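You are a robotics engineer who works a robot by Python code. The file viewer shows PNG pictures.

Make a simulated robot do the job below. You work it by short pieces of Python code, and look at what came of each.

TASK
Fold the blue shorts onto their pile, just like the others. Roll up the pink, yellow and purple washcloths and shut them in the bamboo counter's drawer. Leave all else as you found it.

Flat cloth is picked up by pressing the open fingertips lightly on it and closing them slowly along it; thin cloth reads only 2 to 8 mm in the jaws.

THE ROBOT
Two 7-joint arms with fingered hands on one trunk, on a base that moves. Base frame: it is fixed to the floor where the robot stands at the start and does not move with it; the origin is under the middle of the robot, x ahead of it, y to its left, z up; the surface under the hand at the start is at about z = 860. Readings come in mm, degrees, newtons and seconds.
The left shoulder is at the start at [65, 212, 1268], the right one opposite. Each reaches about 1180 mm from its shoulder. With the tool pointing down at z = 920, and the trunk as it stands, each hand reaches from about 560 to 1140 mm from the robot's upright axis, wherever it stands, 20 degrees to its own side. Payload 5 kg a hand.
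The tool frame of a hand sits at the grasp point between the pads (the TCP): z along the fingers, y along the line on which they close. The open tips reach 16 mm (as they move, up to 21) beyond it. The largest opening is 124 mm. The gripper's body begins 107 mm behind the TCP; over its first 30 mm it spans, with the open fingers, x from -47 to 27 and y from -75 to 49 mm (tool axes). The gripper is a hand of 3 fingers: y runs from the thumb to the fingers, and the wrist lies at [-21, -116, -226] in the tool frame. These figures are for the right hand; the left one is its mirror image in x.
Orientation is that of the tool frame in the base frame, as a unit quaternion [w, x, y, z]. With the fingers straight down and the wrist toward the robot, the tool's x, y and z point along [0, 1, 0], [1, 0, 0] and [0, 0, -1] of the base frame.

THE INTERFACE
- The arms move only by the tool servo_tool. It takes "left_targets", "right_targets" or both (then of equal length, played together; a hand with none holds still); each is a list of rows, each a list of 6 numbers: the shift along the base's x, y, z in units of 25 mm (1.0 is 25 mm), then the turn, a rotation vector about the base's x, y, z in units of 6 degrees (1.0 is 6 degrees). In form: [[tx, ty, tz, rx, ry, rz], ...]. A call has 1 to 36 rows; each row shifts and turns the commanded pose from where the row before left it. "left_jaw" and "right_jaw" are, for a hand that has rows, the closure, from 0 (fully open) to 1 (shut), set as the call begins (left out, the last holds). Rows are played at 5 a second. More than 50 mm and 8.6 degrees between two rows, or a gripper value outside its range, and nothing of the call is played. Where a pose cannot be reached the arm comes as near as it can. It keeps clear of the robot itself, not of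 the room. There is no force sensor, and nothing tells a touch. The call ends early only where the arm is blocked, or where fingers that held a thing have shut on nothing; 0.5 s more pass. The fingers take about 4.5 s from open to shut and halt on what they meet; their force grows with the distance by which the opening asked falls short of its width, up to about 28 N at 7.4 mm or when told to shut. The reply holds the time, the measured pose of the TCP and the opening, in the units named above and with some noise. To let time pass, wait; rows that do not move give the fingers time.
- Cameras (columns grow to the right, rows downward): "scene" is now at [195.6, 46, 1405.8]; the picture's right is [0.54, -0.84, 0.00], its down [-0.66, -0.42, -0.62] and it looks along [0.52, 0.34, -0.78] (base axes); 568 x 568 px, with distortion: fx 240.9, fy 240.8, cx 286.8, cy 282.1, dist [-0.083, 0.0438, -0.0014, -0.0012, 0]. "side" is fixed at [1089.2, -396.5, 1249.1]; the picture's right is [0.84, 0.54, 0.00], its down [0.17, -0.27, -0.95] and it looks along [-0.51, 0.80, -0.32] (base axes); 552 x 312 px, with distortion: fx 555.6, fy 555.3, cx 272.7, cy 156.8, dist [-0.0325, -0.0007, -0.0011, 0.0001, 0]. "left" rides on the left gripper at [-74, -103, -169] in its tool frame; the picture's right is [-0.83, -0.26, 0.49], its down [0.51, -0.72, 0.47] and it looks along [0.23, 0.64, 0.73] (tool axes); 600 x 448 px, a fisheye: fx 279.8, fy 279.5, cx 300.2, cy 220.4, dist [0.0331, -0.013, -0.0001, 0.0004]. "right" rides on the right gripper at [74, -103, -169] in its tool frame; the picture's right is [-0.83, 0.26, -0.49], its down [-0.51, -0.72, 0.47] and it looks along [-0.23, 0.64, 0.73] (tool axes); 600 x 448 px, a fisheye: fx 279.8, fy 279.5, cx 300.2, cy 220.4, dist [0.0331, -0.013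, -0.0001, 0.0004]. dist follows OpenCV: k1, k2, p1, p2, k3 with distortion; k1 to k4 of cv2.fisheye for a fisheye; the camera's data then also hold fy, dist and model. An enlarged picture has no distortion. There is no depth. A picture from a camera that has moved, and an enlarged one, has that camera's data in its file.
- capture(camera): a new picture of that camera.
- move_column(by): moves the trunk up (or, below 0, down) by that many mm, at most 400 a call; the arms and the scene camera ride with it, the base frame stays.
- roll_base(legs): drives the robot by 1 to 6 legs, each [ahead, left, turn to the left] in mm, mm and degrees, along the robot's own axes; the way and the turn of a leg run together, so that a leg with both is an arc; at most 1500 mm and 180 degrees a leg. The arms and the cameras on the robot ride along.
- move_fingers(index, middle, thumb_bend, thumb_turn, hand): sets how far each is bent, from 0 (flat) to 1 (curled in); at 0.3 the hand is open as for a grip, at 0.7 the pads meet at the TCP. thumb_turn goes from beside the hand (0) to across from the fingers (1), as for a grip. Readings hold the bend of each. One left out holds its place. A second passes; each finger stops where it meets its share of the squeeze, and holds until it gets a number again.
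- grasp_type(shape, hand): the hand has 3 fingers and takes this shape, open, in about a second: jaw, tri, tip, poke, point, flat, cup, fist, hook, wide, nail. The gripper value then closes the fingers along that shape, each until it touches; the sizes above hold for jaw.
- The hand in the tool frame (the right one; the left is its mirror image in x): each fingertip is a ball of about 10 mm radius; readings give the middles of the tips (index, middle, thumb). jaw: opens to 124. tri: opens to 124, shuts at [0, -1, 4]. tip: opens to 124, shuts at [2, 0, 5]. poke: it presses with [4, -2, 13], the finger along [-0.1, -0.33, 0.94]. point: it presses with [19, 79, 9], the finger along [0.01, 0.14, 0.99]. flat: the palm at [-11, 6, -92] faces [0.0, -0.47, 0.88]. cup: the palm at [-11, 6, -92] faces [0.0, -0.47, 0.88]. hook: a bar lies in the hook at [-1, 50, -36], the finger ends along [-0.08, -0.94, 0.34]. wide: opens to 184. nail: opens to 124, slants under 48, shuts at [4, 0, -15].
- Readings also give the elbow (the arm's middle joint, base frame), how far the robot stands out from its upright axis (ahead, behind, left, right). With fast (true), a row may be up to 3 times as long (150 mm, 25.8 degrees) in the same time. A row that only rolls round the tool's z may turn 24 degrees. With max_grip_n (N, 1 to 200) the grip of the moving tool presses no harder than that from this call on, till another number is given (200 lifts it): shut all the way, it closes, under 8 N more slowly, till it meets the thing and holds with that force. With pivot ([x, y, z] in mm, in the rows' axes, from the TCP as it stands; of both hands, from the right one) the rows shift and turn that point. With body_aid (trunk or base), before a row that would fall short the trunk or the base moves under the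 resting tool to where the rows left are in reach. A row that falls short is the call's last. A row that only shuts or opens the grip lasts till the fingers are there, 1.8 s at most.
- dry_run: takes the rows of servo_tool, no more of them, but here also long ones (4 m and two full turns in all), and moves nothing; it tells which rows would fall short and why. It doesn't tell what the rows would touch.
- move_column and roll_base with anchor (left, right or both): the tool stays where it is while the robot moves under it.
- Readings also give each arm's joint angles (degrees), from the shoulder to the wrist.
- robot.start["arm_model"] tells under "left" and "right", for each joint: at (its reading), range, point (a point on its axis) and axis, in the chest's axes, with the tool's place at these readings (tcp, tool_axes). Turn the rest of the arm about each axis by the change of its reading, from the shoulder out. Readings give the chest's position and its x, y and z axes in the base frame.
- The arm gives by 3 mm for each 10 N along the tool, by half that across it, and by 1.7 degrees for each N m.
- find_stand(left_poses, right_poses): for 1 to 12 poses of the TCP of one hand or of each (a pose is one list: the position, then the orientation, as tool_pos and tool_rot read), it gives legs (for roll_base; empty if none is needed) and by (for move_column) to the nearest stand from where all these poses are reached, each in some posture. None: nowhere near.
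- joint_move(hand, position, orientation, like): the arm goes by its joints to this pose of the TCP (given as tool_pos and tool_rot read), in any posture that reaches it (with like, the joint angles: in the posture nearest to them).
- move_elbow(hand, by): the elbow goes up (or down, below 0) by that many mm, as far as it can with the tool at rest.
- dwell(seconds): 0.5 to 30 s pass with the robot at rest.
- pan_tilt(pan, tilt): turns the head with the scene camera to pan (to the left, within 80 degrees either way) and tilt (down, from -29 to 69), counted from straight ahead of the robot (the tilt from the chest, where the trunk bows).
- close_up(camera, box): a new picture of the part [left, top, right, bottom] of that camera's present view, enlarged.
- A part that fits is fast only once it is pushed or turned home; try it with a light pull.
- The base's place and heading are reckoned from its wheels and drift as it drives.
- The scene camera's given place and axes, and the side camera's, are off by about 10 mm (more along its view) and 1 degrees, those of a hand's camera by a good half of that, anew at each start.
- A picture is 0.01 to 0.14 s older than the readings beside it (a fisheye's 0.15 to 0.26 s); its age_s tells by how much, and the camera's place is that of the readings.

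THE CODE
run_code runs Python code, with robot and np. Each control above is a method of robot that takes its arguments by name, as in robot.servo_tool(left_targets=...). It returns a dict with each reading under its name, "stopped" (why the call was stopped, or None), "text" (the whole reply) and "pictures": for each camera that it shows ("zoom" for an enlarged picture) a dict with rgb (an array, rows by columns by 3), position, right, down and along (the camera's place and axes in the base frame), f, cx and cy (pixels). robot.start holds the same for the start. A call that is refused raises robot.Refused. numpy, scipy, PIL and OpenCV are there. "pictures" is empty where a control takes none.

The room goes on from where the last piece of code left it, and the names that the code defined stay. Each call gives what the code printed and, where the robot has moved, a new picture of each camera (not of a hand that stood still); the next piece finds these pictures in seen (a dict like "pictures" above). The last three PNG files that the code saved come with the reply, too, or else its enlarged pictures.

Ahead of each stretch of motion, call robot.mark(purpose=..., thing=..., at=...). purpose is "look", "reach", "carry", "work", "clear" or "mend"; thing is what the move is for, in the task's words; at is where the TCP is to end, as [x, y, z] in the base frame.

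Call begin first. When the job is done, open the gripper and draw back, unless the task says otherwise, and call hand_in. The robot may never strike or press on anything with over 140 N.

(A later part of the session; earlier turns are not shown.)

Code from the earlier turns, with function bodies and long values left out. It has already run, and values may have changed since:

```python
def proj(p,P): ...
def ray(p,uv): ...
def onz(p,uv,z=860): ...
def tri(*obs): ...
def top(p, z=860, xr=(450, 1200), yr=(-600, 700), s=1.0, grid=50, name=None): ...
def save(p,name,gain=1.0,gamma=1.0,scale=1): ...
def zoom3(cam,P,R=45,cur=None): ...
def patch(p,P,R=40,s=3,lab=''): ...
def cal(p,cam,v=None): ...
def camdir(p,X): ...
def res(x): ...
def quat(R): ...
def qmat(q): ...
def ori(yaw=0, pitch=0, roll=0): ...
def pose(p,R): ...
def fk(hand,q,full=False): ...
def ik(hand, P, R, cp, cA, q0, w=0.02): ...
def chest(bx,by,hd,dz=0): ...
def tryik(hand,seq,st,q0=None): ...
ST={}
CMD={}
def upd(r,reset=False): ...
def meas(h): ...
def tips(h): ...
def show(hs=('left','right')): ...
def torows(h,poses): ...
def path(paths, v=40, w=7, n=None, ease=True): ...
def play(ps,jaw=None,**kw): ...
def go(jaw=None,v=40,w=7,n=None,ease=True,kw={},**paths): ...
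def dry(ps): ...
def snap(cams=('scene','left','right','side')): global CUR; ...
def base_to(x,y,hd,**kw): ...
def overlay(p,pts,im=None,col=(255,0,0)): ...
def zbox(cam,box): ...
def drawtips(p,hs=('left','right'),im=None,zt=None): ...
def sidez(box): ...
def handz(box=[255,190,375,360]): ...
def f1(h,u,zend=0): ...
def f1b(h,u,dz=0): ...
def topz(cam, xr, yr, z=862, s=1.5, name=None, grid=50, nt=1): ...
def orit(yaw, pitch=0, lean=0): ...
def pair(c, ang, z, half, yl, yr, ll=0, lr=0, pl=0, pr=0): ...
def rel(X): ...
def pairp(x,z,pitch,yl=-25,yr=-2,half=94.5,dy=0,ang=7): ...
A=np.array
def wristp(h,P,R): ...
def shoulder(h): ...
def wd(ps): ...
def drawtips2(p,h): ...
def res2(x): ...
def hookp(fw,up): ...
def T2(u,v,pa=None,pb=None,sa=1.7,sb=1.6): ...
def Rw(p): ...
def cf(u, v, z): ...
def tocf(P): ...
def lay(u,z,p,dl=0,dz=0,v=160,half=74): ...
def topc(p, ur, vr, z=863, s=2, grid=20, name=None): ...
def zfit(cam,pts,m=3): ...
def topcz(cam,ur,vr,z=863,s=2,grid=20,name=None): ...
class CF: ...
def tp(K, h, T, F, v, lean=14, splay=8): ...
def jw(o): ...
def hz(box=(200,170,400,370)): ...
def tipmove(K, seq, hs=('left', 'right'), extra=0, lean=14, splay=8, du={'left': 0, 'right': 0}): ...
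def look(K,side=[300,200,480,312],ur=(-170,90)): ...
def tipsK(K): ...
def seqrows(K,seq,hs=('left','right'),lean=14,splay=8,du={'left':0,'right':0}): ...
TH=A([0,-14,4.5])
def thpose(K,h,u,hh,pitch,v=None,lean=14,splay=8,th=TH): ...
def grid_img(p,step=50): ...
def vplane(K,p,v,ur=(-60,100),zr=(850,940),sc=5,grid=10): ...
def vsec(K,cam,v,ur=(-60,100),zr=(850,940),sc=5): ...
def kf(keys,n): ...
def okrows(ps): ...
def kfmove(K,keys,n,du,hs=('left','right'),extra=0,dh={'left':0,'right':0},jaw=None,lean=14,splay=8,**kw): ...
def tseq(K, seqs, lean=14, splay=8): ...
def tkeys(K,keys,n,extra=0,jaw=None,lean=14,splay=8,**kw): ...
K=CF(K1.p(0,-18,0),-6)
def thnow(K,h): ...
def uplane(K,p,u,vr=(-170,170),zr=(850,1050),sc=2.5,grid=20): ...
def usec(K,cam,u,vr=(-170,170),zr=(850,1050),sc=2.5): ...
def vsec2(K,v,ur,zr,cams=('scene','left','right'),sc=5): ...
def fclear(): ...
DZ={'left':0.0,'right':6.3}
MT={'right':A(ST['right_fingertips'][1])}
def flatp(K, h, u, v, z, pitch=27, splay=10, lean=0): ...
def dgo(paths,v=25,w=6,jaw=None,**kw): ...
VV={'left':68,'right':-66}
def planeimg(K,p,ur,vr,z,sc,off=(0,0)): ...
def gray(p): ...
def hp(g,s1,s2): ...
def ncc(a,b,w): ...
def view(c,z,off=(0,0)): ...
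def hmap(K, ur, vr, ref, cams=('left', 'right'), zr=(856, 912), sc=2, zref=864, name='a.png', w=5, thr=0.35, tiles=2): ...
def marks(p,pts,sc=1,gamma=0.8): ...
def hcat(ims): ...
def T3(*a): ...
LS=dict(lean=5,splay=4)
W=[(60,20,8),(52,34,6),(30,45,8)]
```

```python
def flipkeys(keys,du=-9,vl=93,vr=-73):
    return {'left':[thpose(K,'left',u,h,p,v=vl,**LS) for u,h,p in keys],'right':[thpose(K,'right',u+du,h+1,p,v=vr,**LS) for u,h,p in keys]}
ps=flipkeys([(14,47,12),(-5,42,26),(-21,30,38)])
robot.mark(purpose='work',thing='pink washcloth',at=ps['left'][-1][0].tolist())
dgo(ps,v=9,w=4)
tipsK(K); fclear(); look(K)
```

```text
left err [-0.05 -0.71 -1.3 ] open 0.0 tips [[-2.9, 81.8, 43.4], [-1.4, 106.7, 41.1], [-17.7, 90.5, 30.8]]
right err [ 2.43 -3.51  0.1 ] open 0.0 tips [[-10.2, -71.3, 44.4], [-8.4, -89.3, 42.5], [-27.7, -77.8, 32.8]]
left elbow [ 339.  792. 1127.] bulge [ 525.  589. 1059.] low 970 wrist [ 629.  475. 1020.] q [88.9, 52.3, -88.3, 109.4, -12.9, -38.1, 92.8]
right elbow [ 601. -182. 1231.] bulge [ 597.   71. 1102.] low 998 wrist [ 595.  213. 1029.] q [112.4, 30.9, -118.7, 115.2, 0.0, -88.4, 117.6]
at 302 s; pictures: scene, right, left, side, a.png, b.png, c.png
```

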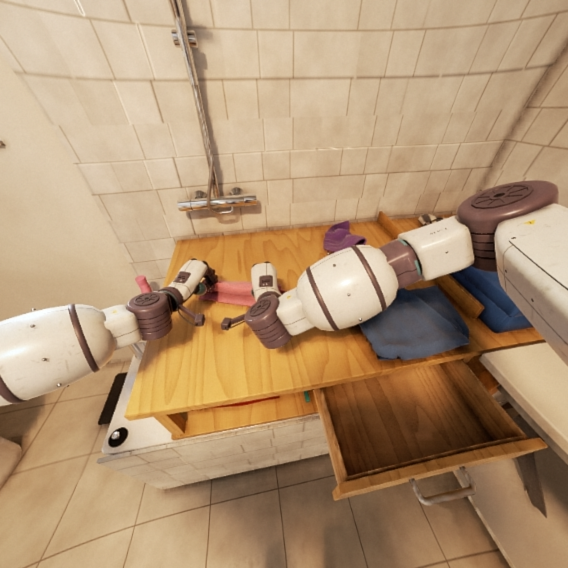

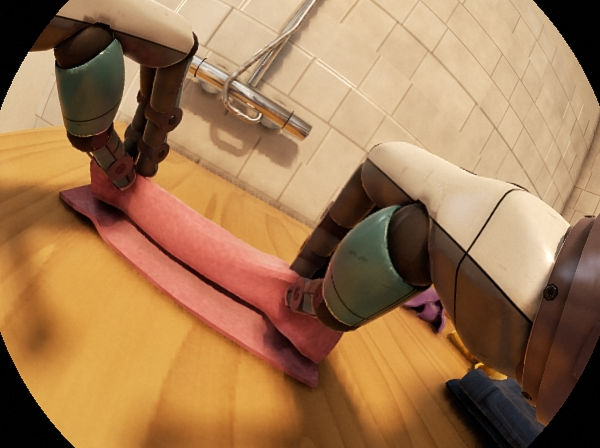

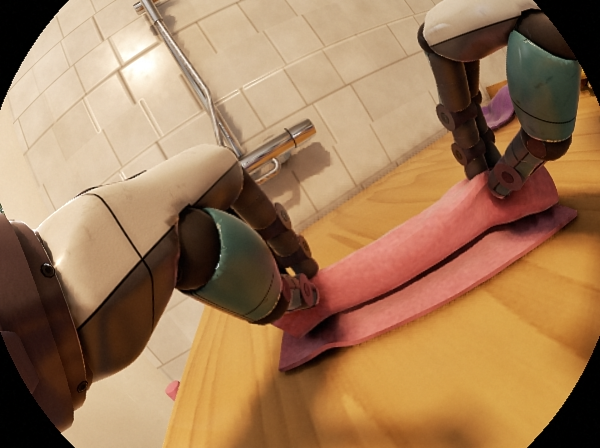

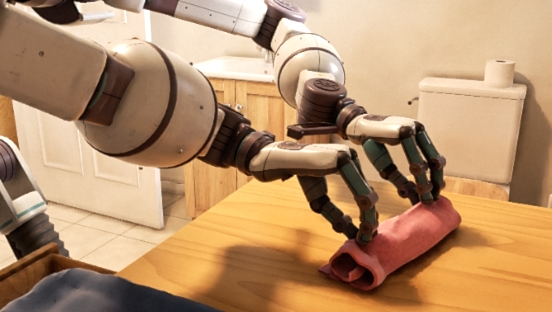

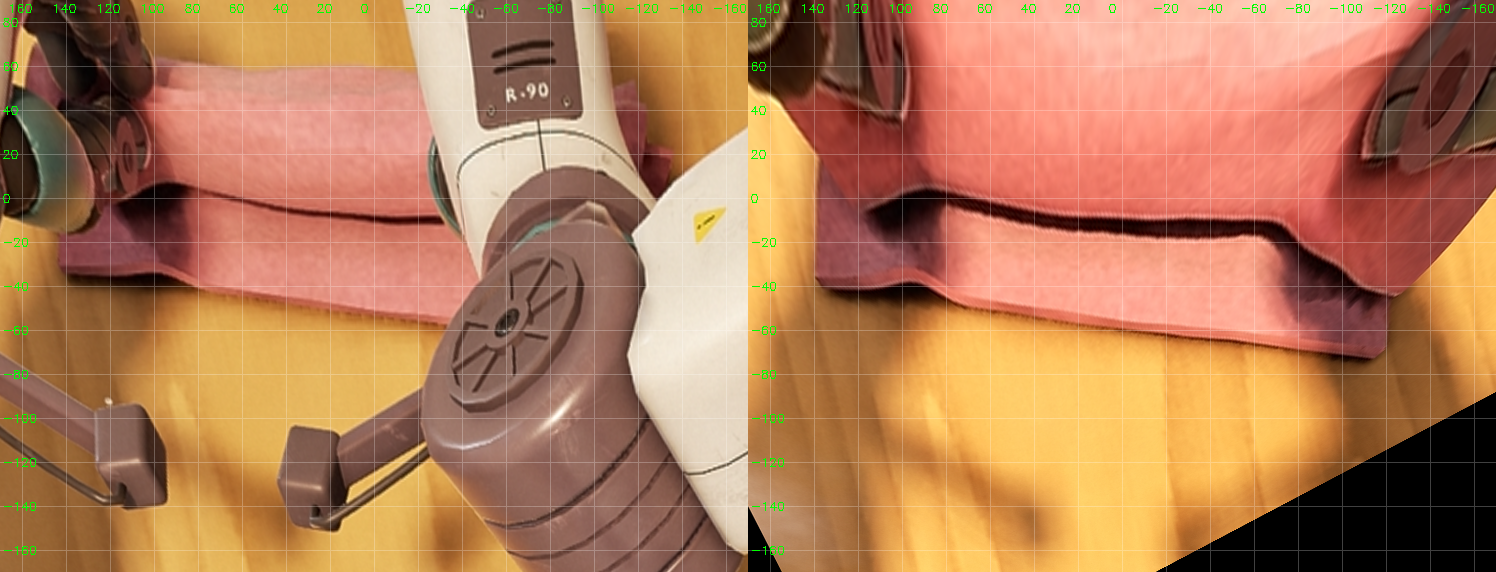

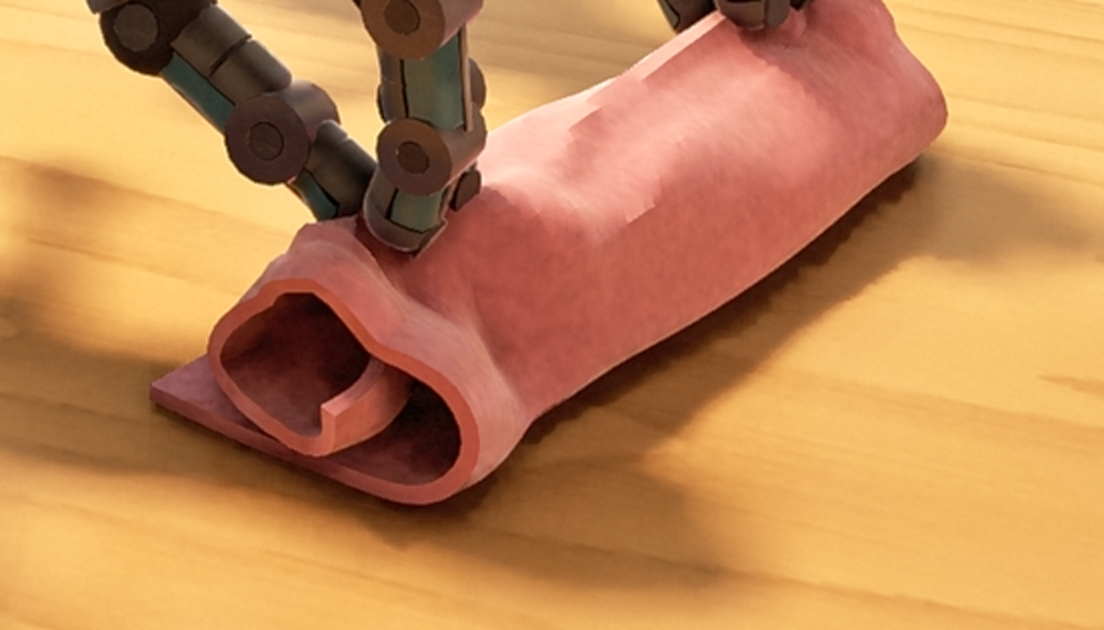

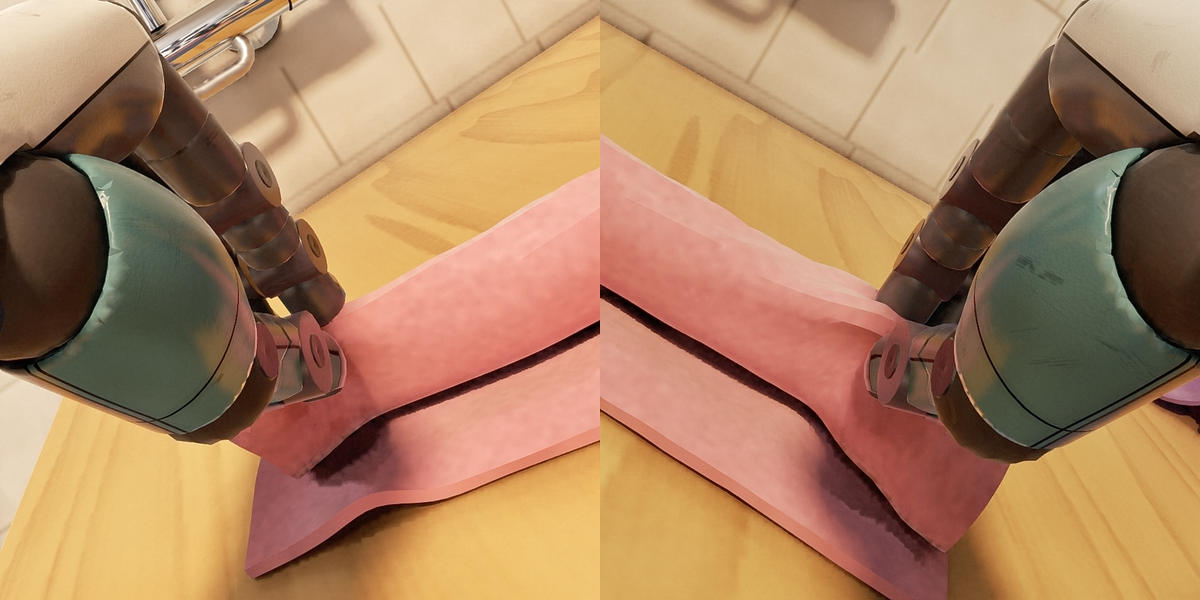

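```python
ps=flipkeys([(-36,25,43),(-50,18,47)],du=-14)
robot.mark(purpose='work',thing='pink washcloth',at=ps['left'][-1][0].tolist())
dgo(ps,v=8,w=4)
tipsK(K); fclear(); look(K)
```

```text
left err [-0.61 -0.75 -2.03] open 0.0 tips [[-35.0, 81.7, 33.2], [-33.2, 106.6, 31.4], [-48.1, 91.3, 19.5]]
right err [ 2.64 -3.68  0.57] open 0.0 tips [[-46.3, -71.4, 35.3], [-44.1, -89.4, 33.8], [-61.7, -77.9, 21.2]]
left elbow [ 297.  797. 1084.] bulge [ 481.  593. 1013.] low 923 wrist [584. 479. 972.] q [77.7, 54.3, -82.0, 112.1, -34.1, -39.7, 102.8]
right elbow [ 604. -163. 1203.] bulge [ 567.   80. 1062.] low 955 wrist [546. 217. 983.] q [109.1, 28.3, -122.7, 117.3, -11.3, -98.6, 120.0]
at 304 s; pictures: scene, right, left, side, a.png, b.png, c.png
```

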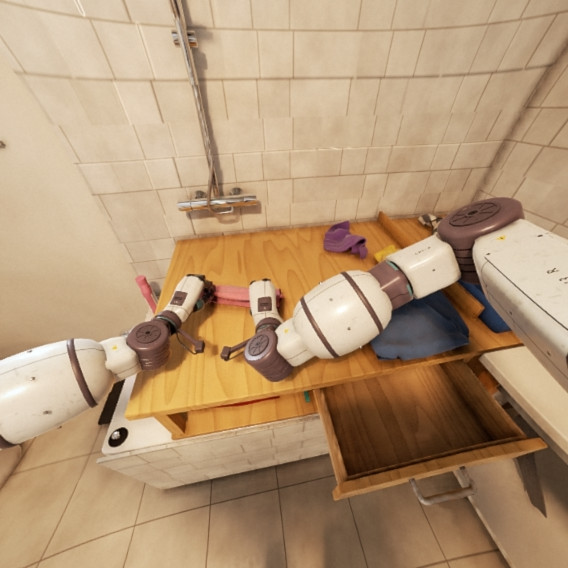

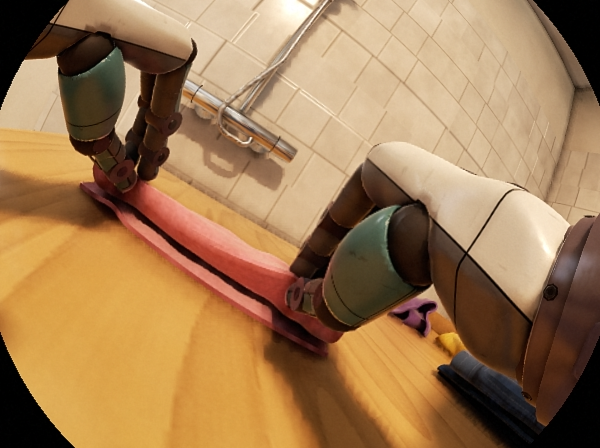

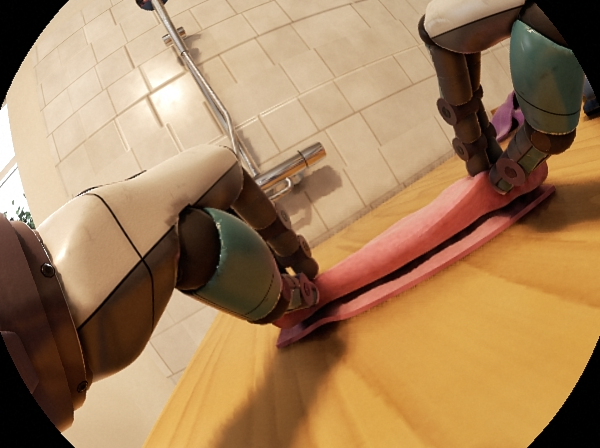

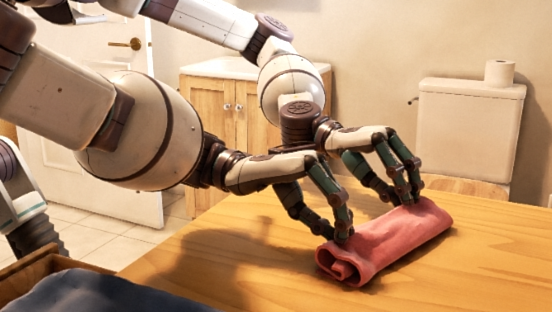

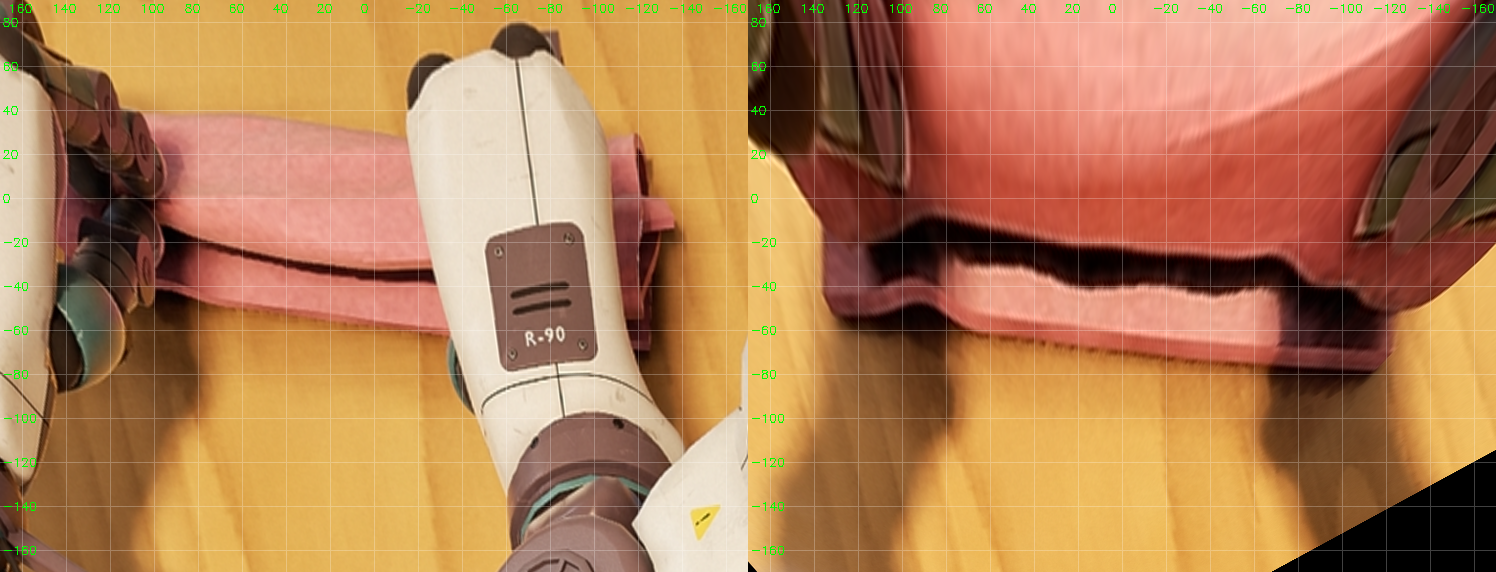

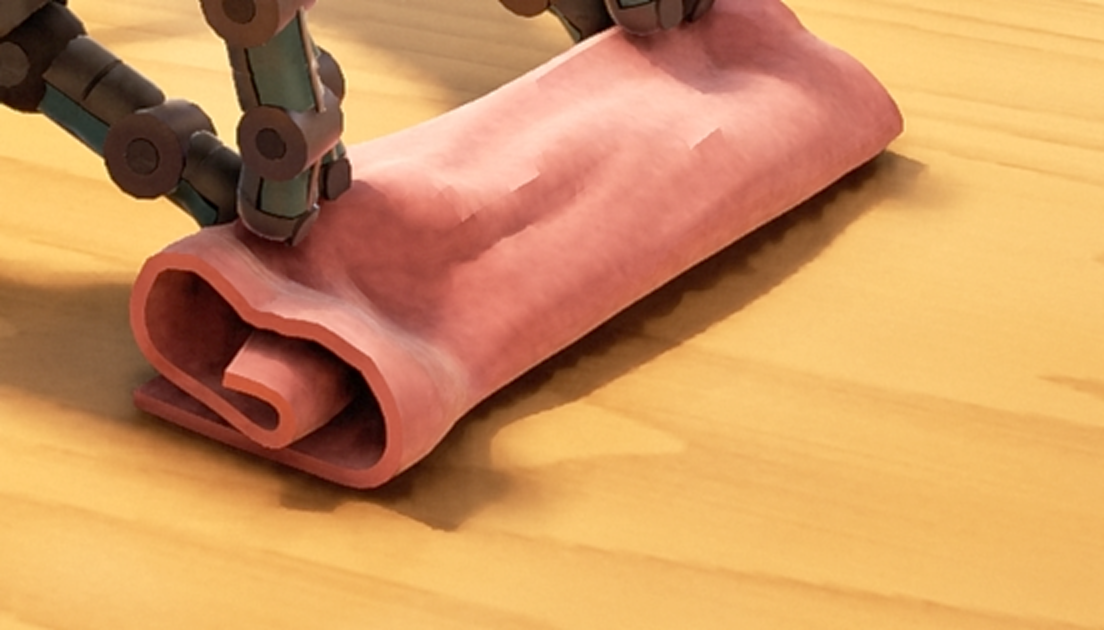

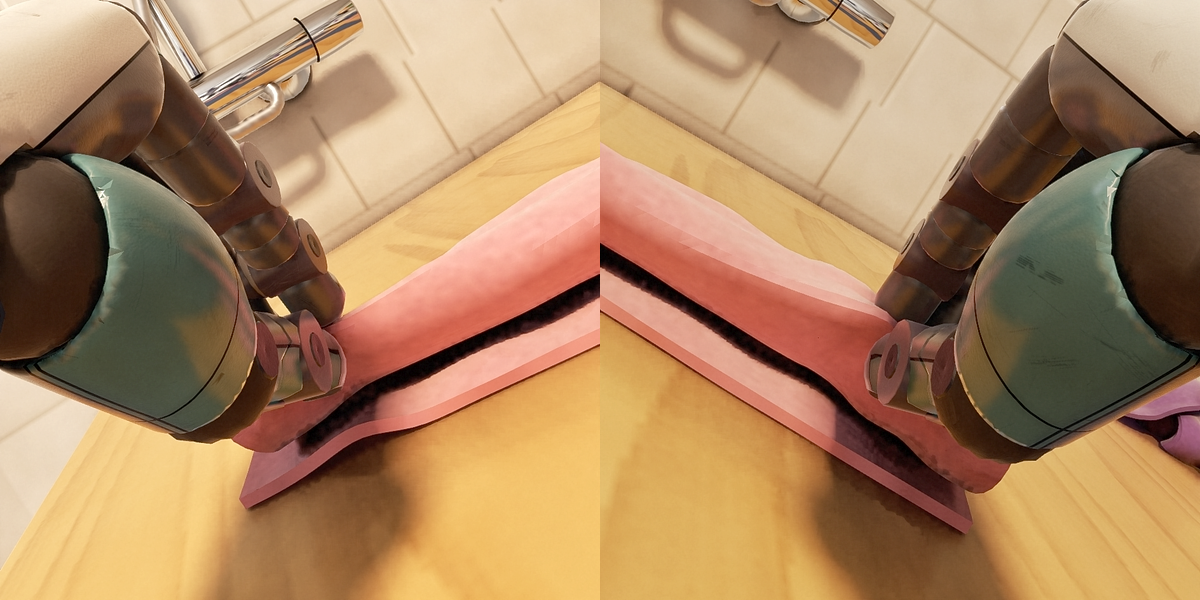

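```python
ps=flipkeys([(-40,20,48),(-29,17,48)],du=-14)
robot.mark(purpose='work',thing='pink washcloth',at=ps['left'][-1][0].tolist())
dgo(ps,v=7,w=4)
tipsK(K); fclear(); look(K)
```

```text
left err [ 0.14 -0.88 -1.14] open 0.0 tips [[-13.5, 81.6, 33.4], [-11.7, 106.5, 31.6], [-26.4, 91.3, 19.4]]
right err [ 2.19 -3.61  0.06] open 0.0 tips [[-26.0, -71.4, 34.1], [-23.9, -89.4, 32.5], [-41.3, -77.9, 19.7]]
left elbow [ 310.  788. 1079.] bulge [ 498.  589. 1008.] low 918 wrist [604. 477. 968.] q [78.3, 52.4, -81.7, 109.0, -35.7, -38.5, 104.2]
right elbow [ 605. -163. 1205.] bulge [ 580.   79. 1060.] low 951 wrist [565. 215. 978.] q [109.5, 28.3, -122.9, 114.9, -11.6, -96.6, 120.6]
at 306 s; pictures: scene, right, left, side, a.png, b.png, c.png
```

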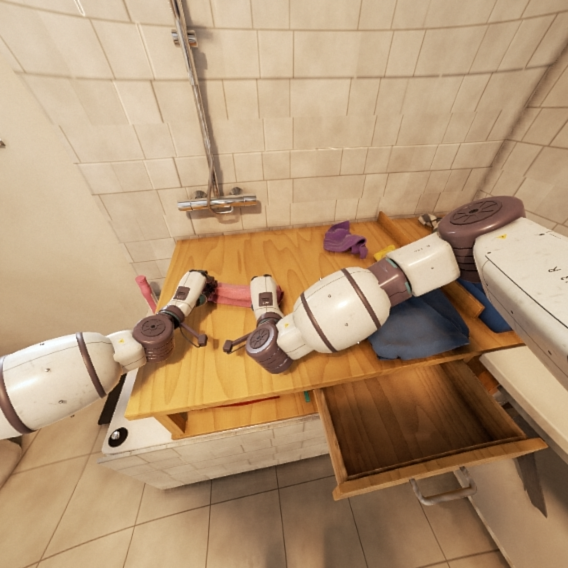

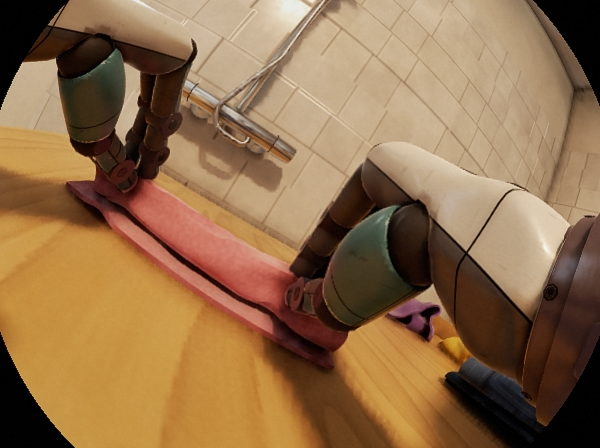

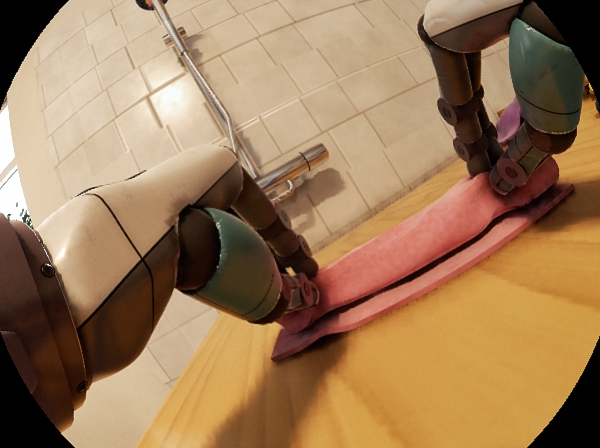

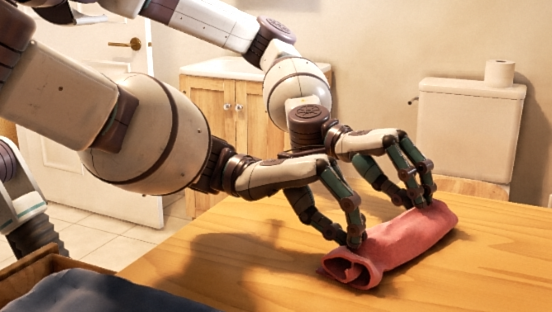

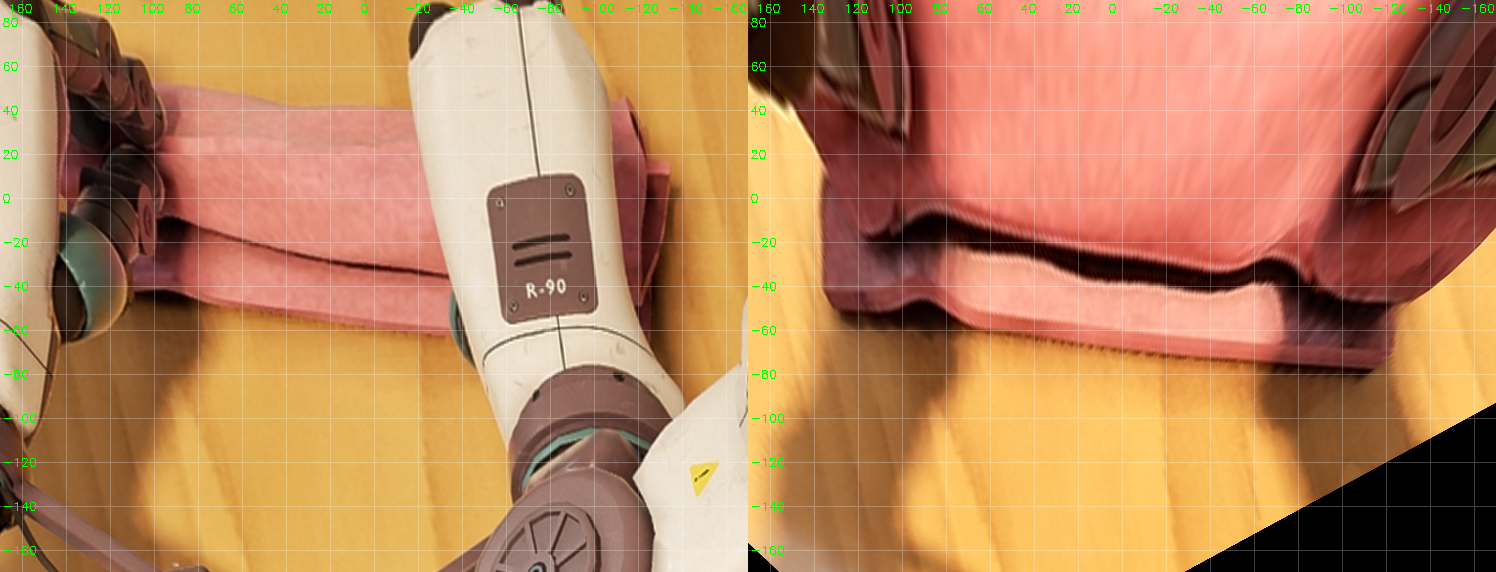

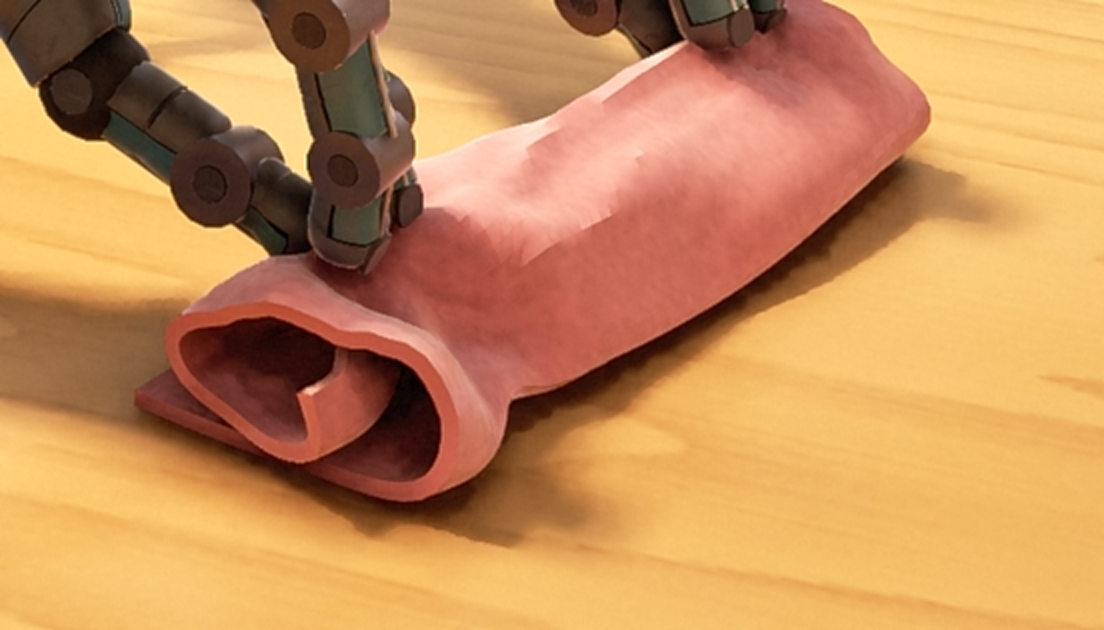

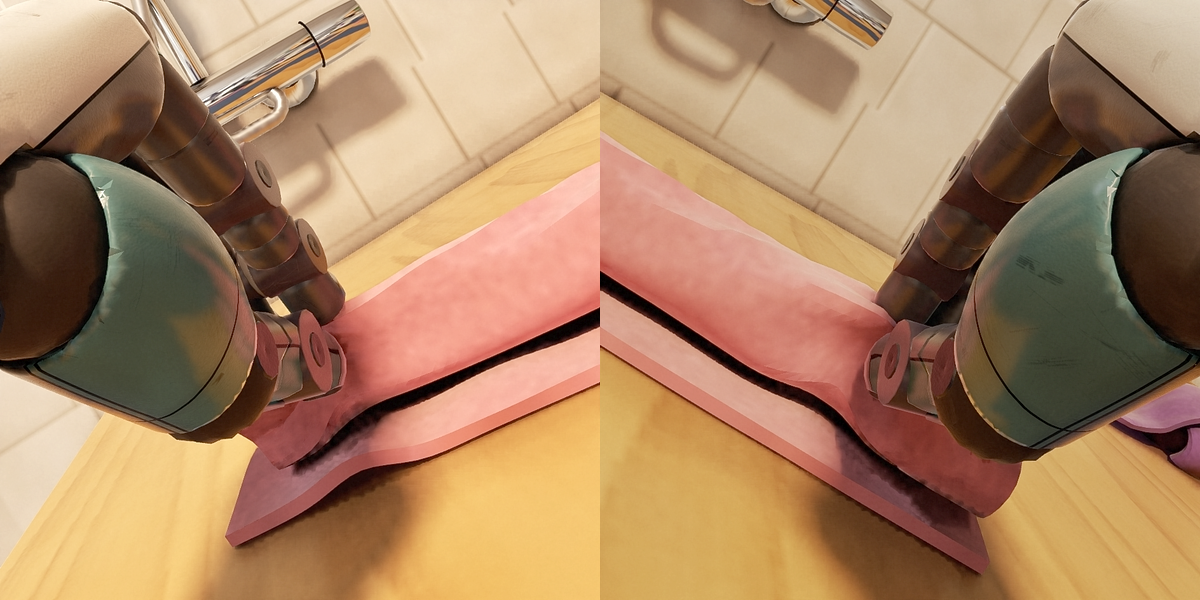

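```python
ps=flipkeys([(-48,18,47),(-66,14,47)],du=-14)
robot.mark(purpose='work',thing='pink washcloth',at=ps['left'][-1][0].tolist())
dgo(ps,v=9,w=4)
tipsK(K); fclear(); look(K)
```

```text
left err [ 0.2  -0.72 -1.53] open 0.0 tips [[-50.2, 81.7, 29.8], [-48.3, 106.7, 27.9], [-63.2, 91.4, 16.0]]
right err [ 2.26 -3.45  0.47] open 0.0 tips [[-62.7, -71.3, 31.3], [-60.6, -89.2, 29.7], [-78.1, -77.7, 17.1]]
left elbow [ 288.  802. 1086.] bulge [ 468.  597. 1010.] low 919 wrist [569. 481. 967.] q [77.0, 55.5, -82.8, 113.6, -36.2, -40.5, 104.4]
right elbow [ 605. -159. 1196.] bulge [ 557.   83. 1056.] low 949 wrist [530. 219. 978.] q [108.1, 27.8, -122.9, 118.5, -12.2, -101.0, 120.0]
at 307 s; pictures: scene, right, left, side, a.png, b.png, c.png
```

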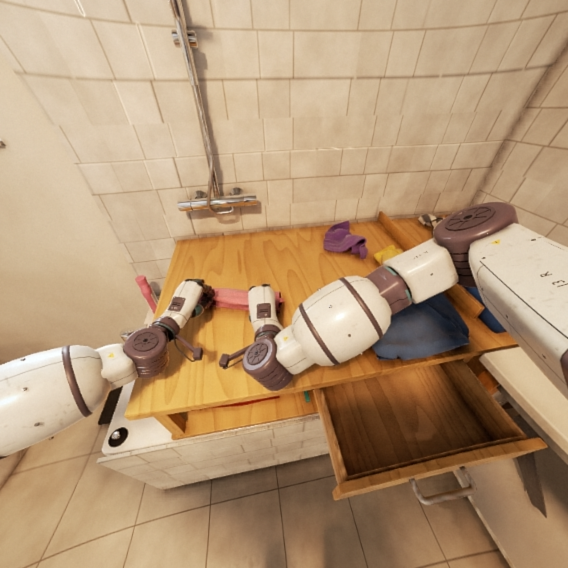

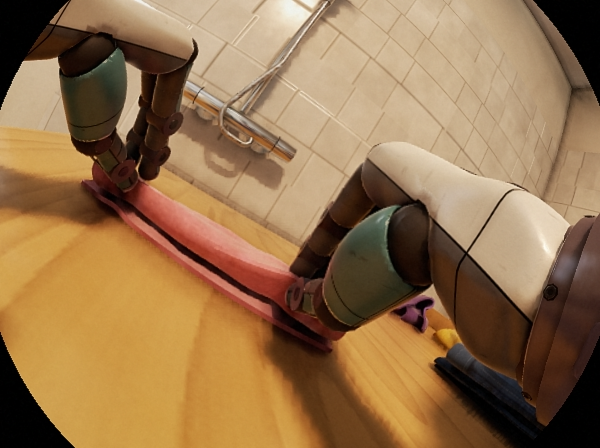

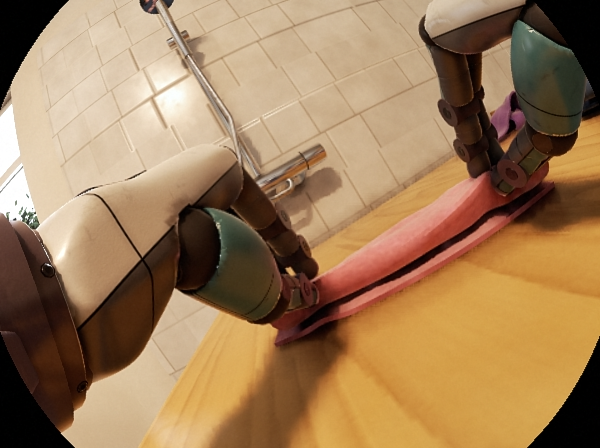

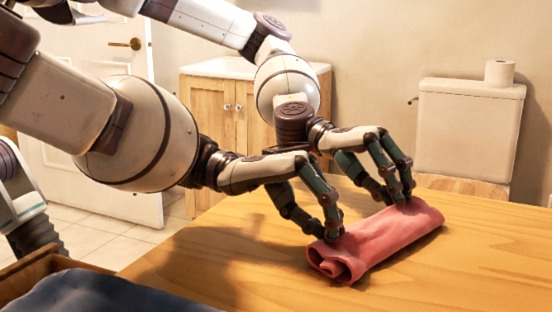

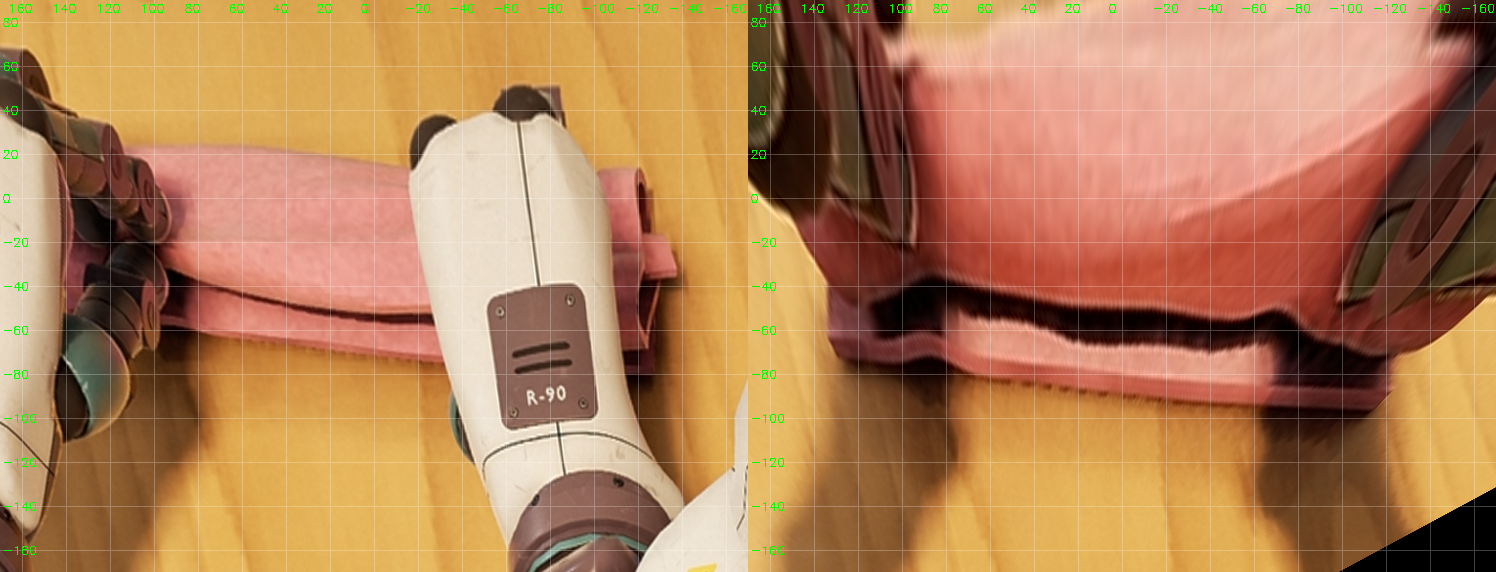

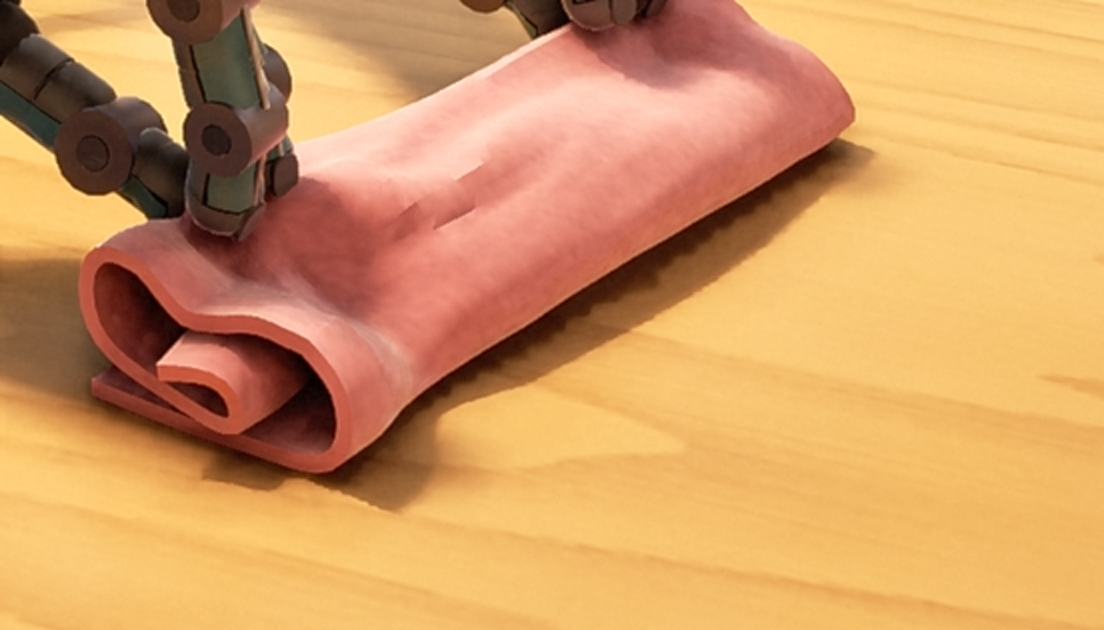

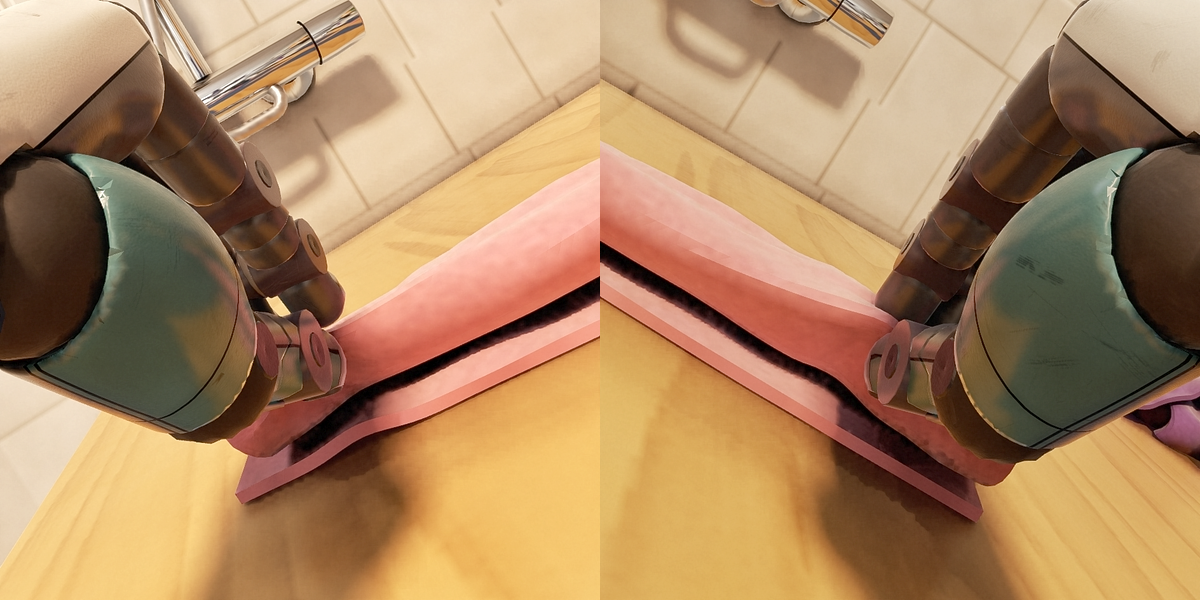

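```python
print(DZ, MT)
up=A([0,0,1.0])
ps={h:[(CMD[h][0]+up*z,CMD[h][1]) for z in (0.5,1.5,3,5,8,14,24,36,46,52)] for h in('left','right')}
robot.mark(purpose='clear',thing='pink washcloth',at=ps['left'][-1][0].tolist())
play(ps,jaw={'left':jw(45),'right':jw(45)})
tipsK(K); fclear(); look(K)
```

```text
{'left': 0.0, 'right': 6.3} {'right': array([-15.4, 130.8, -23.2]), 'left': array([ 15.4, 130.8, -23.2])}
left err [ 0.   -0.02 -1.43] open 45.2 tips [[-35.2, 81.2, 98.5], [-31.1, 105.1, 99.0], [-79.9, 94.5, 50.3]]
right err [ 2.36 -3.65 -0.03] open 46.0 tips [[-47.4, -65.5, 99.8], [-44.2, -89.0, 99.9], [-92.3, -77.6, 53.2]]
left elbow [ 288.  812. 1110.] bulge [ 468.  601. 1052.] low 966 wrist [ 569.  482. 1020.] q [80.8, 57.3, -82.0, 117.6, -28.3, -41.2, 99.1]
right elbow [ 605. -170. 1227.] bulge [ 557.   79. 1100.] low 997 wrist [ 530.  220. 1029.] q [111.9, 29.3, -120.6, 122.4, -8.7, -101.4, 117.4]
at 310 s; pictures: scene, right, left, side, a.png, b.png, c.png
```

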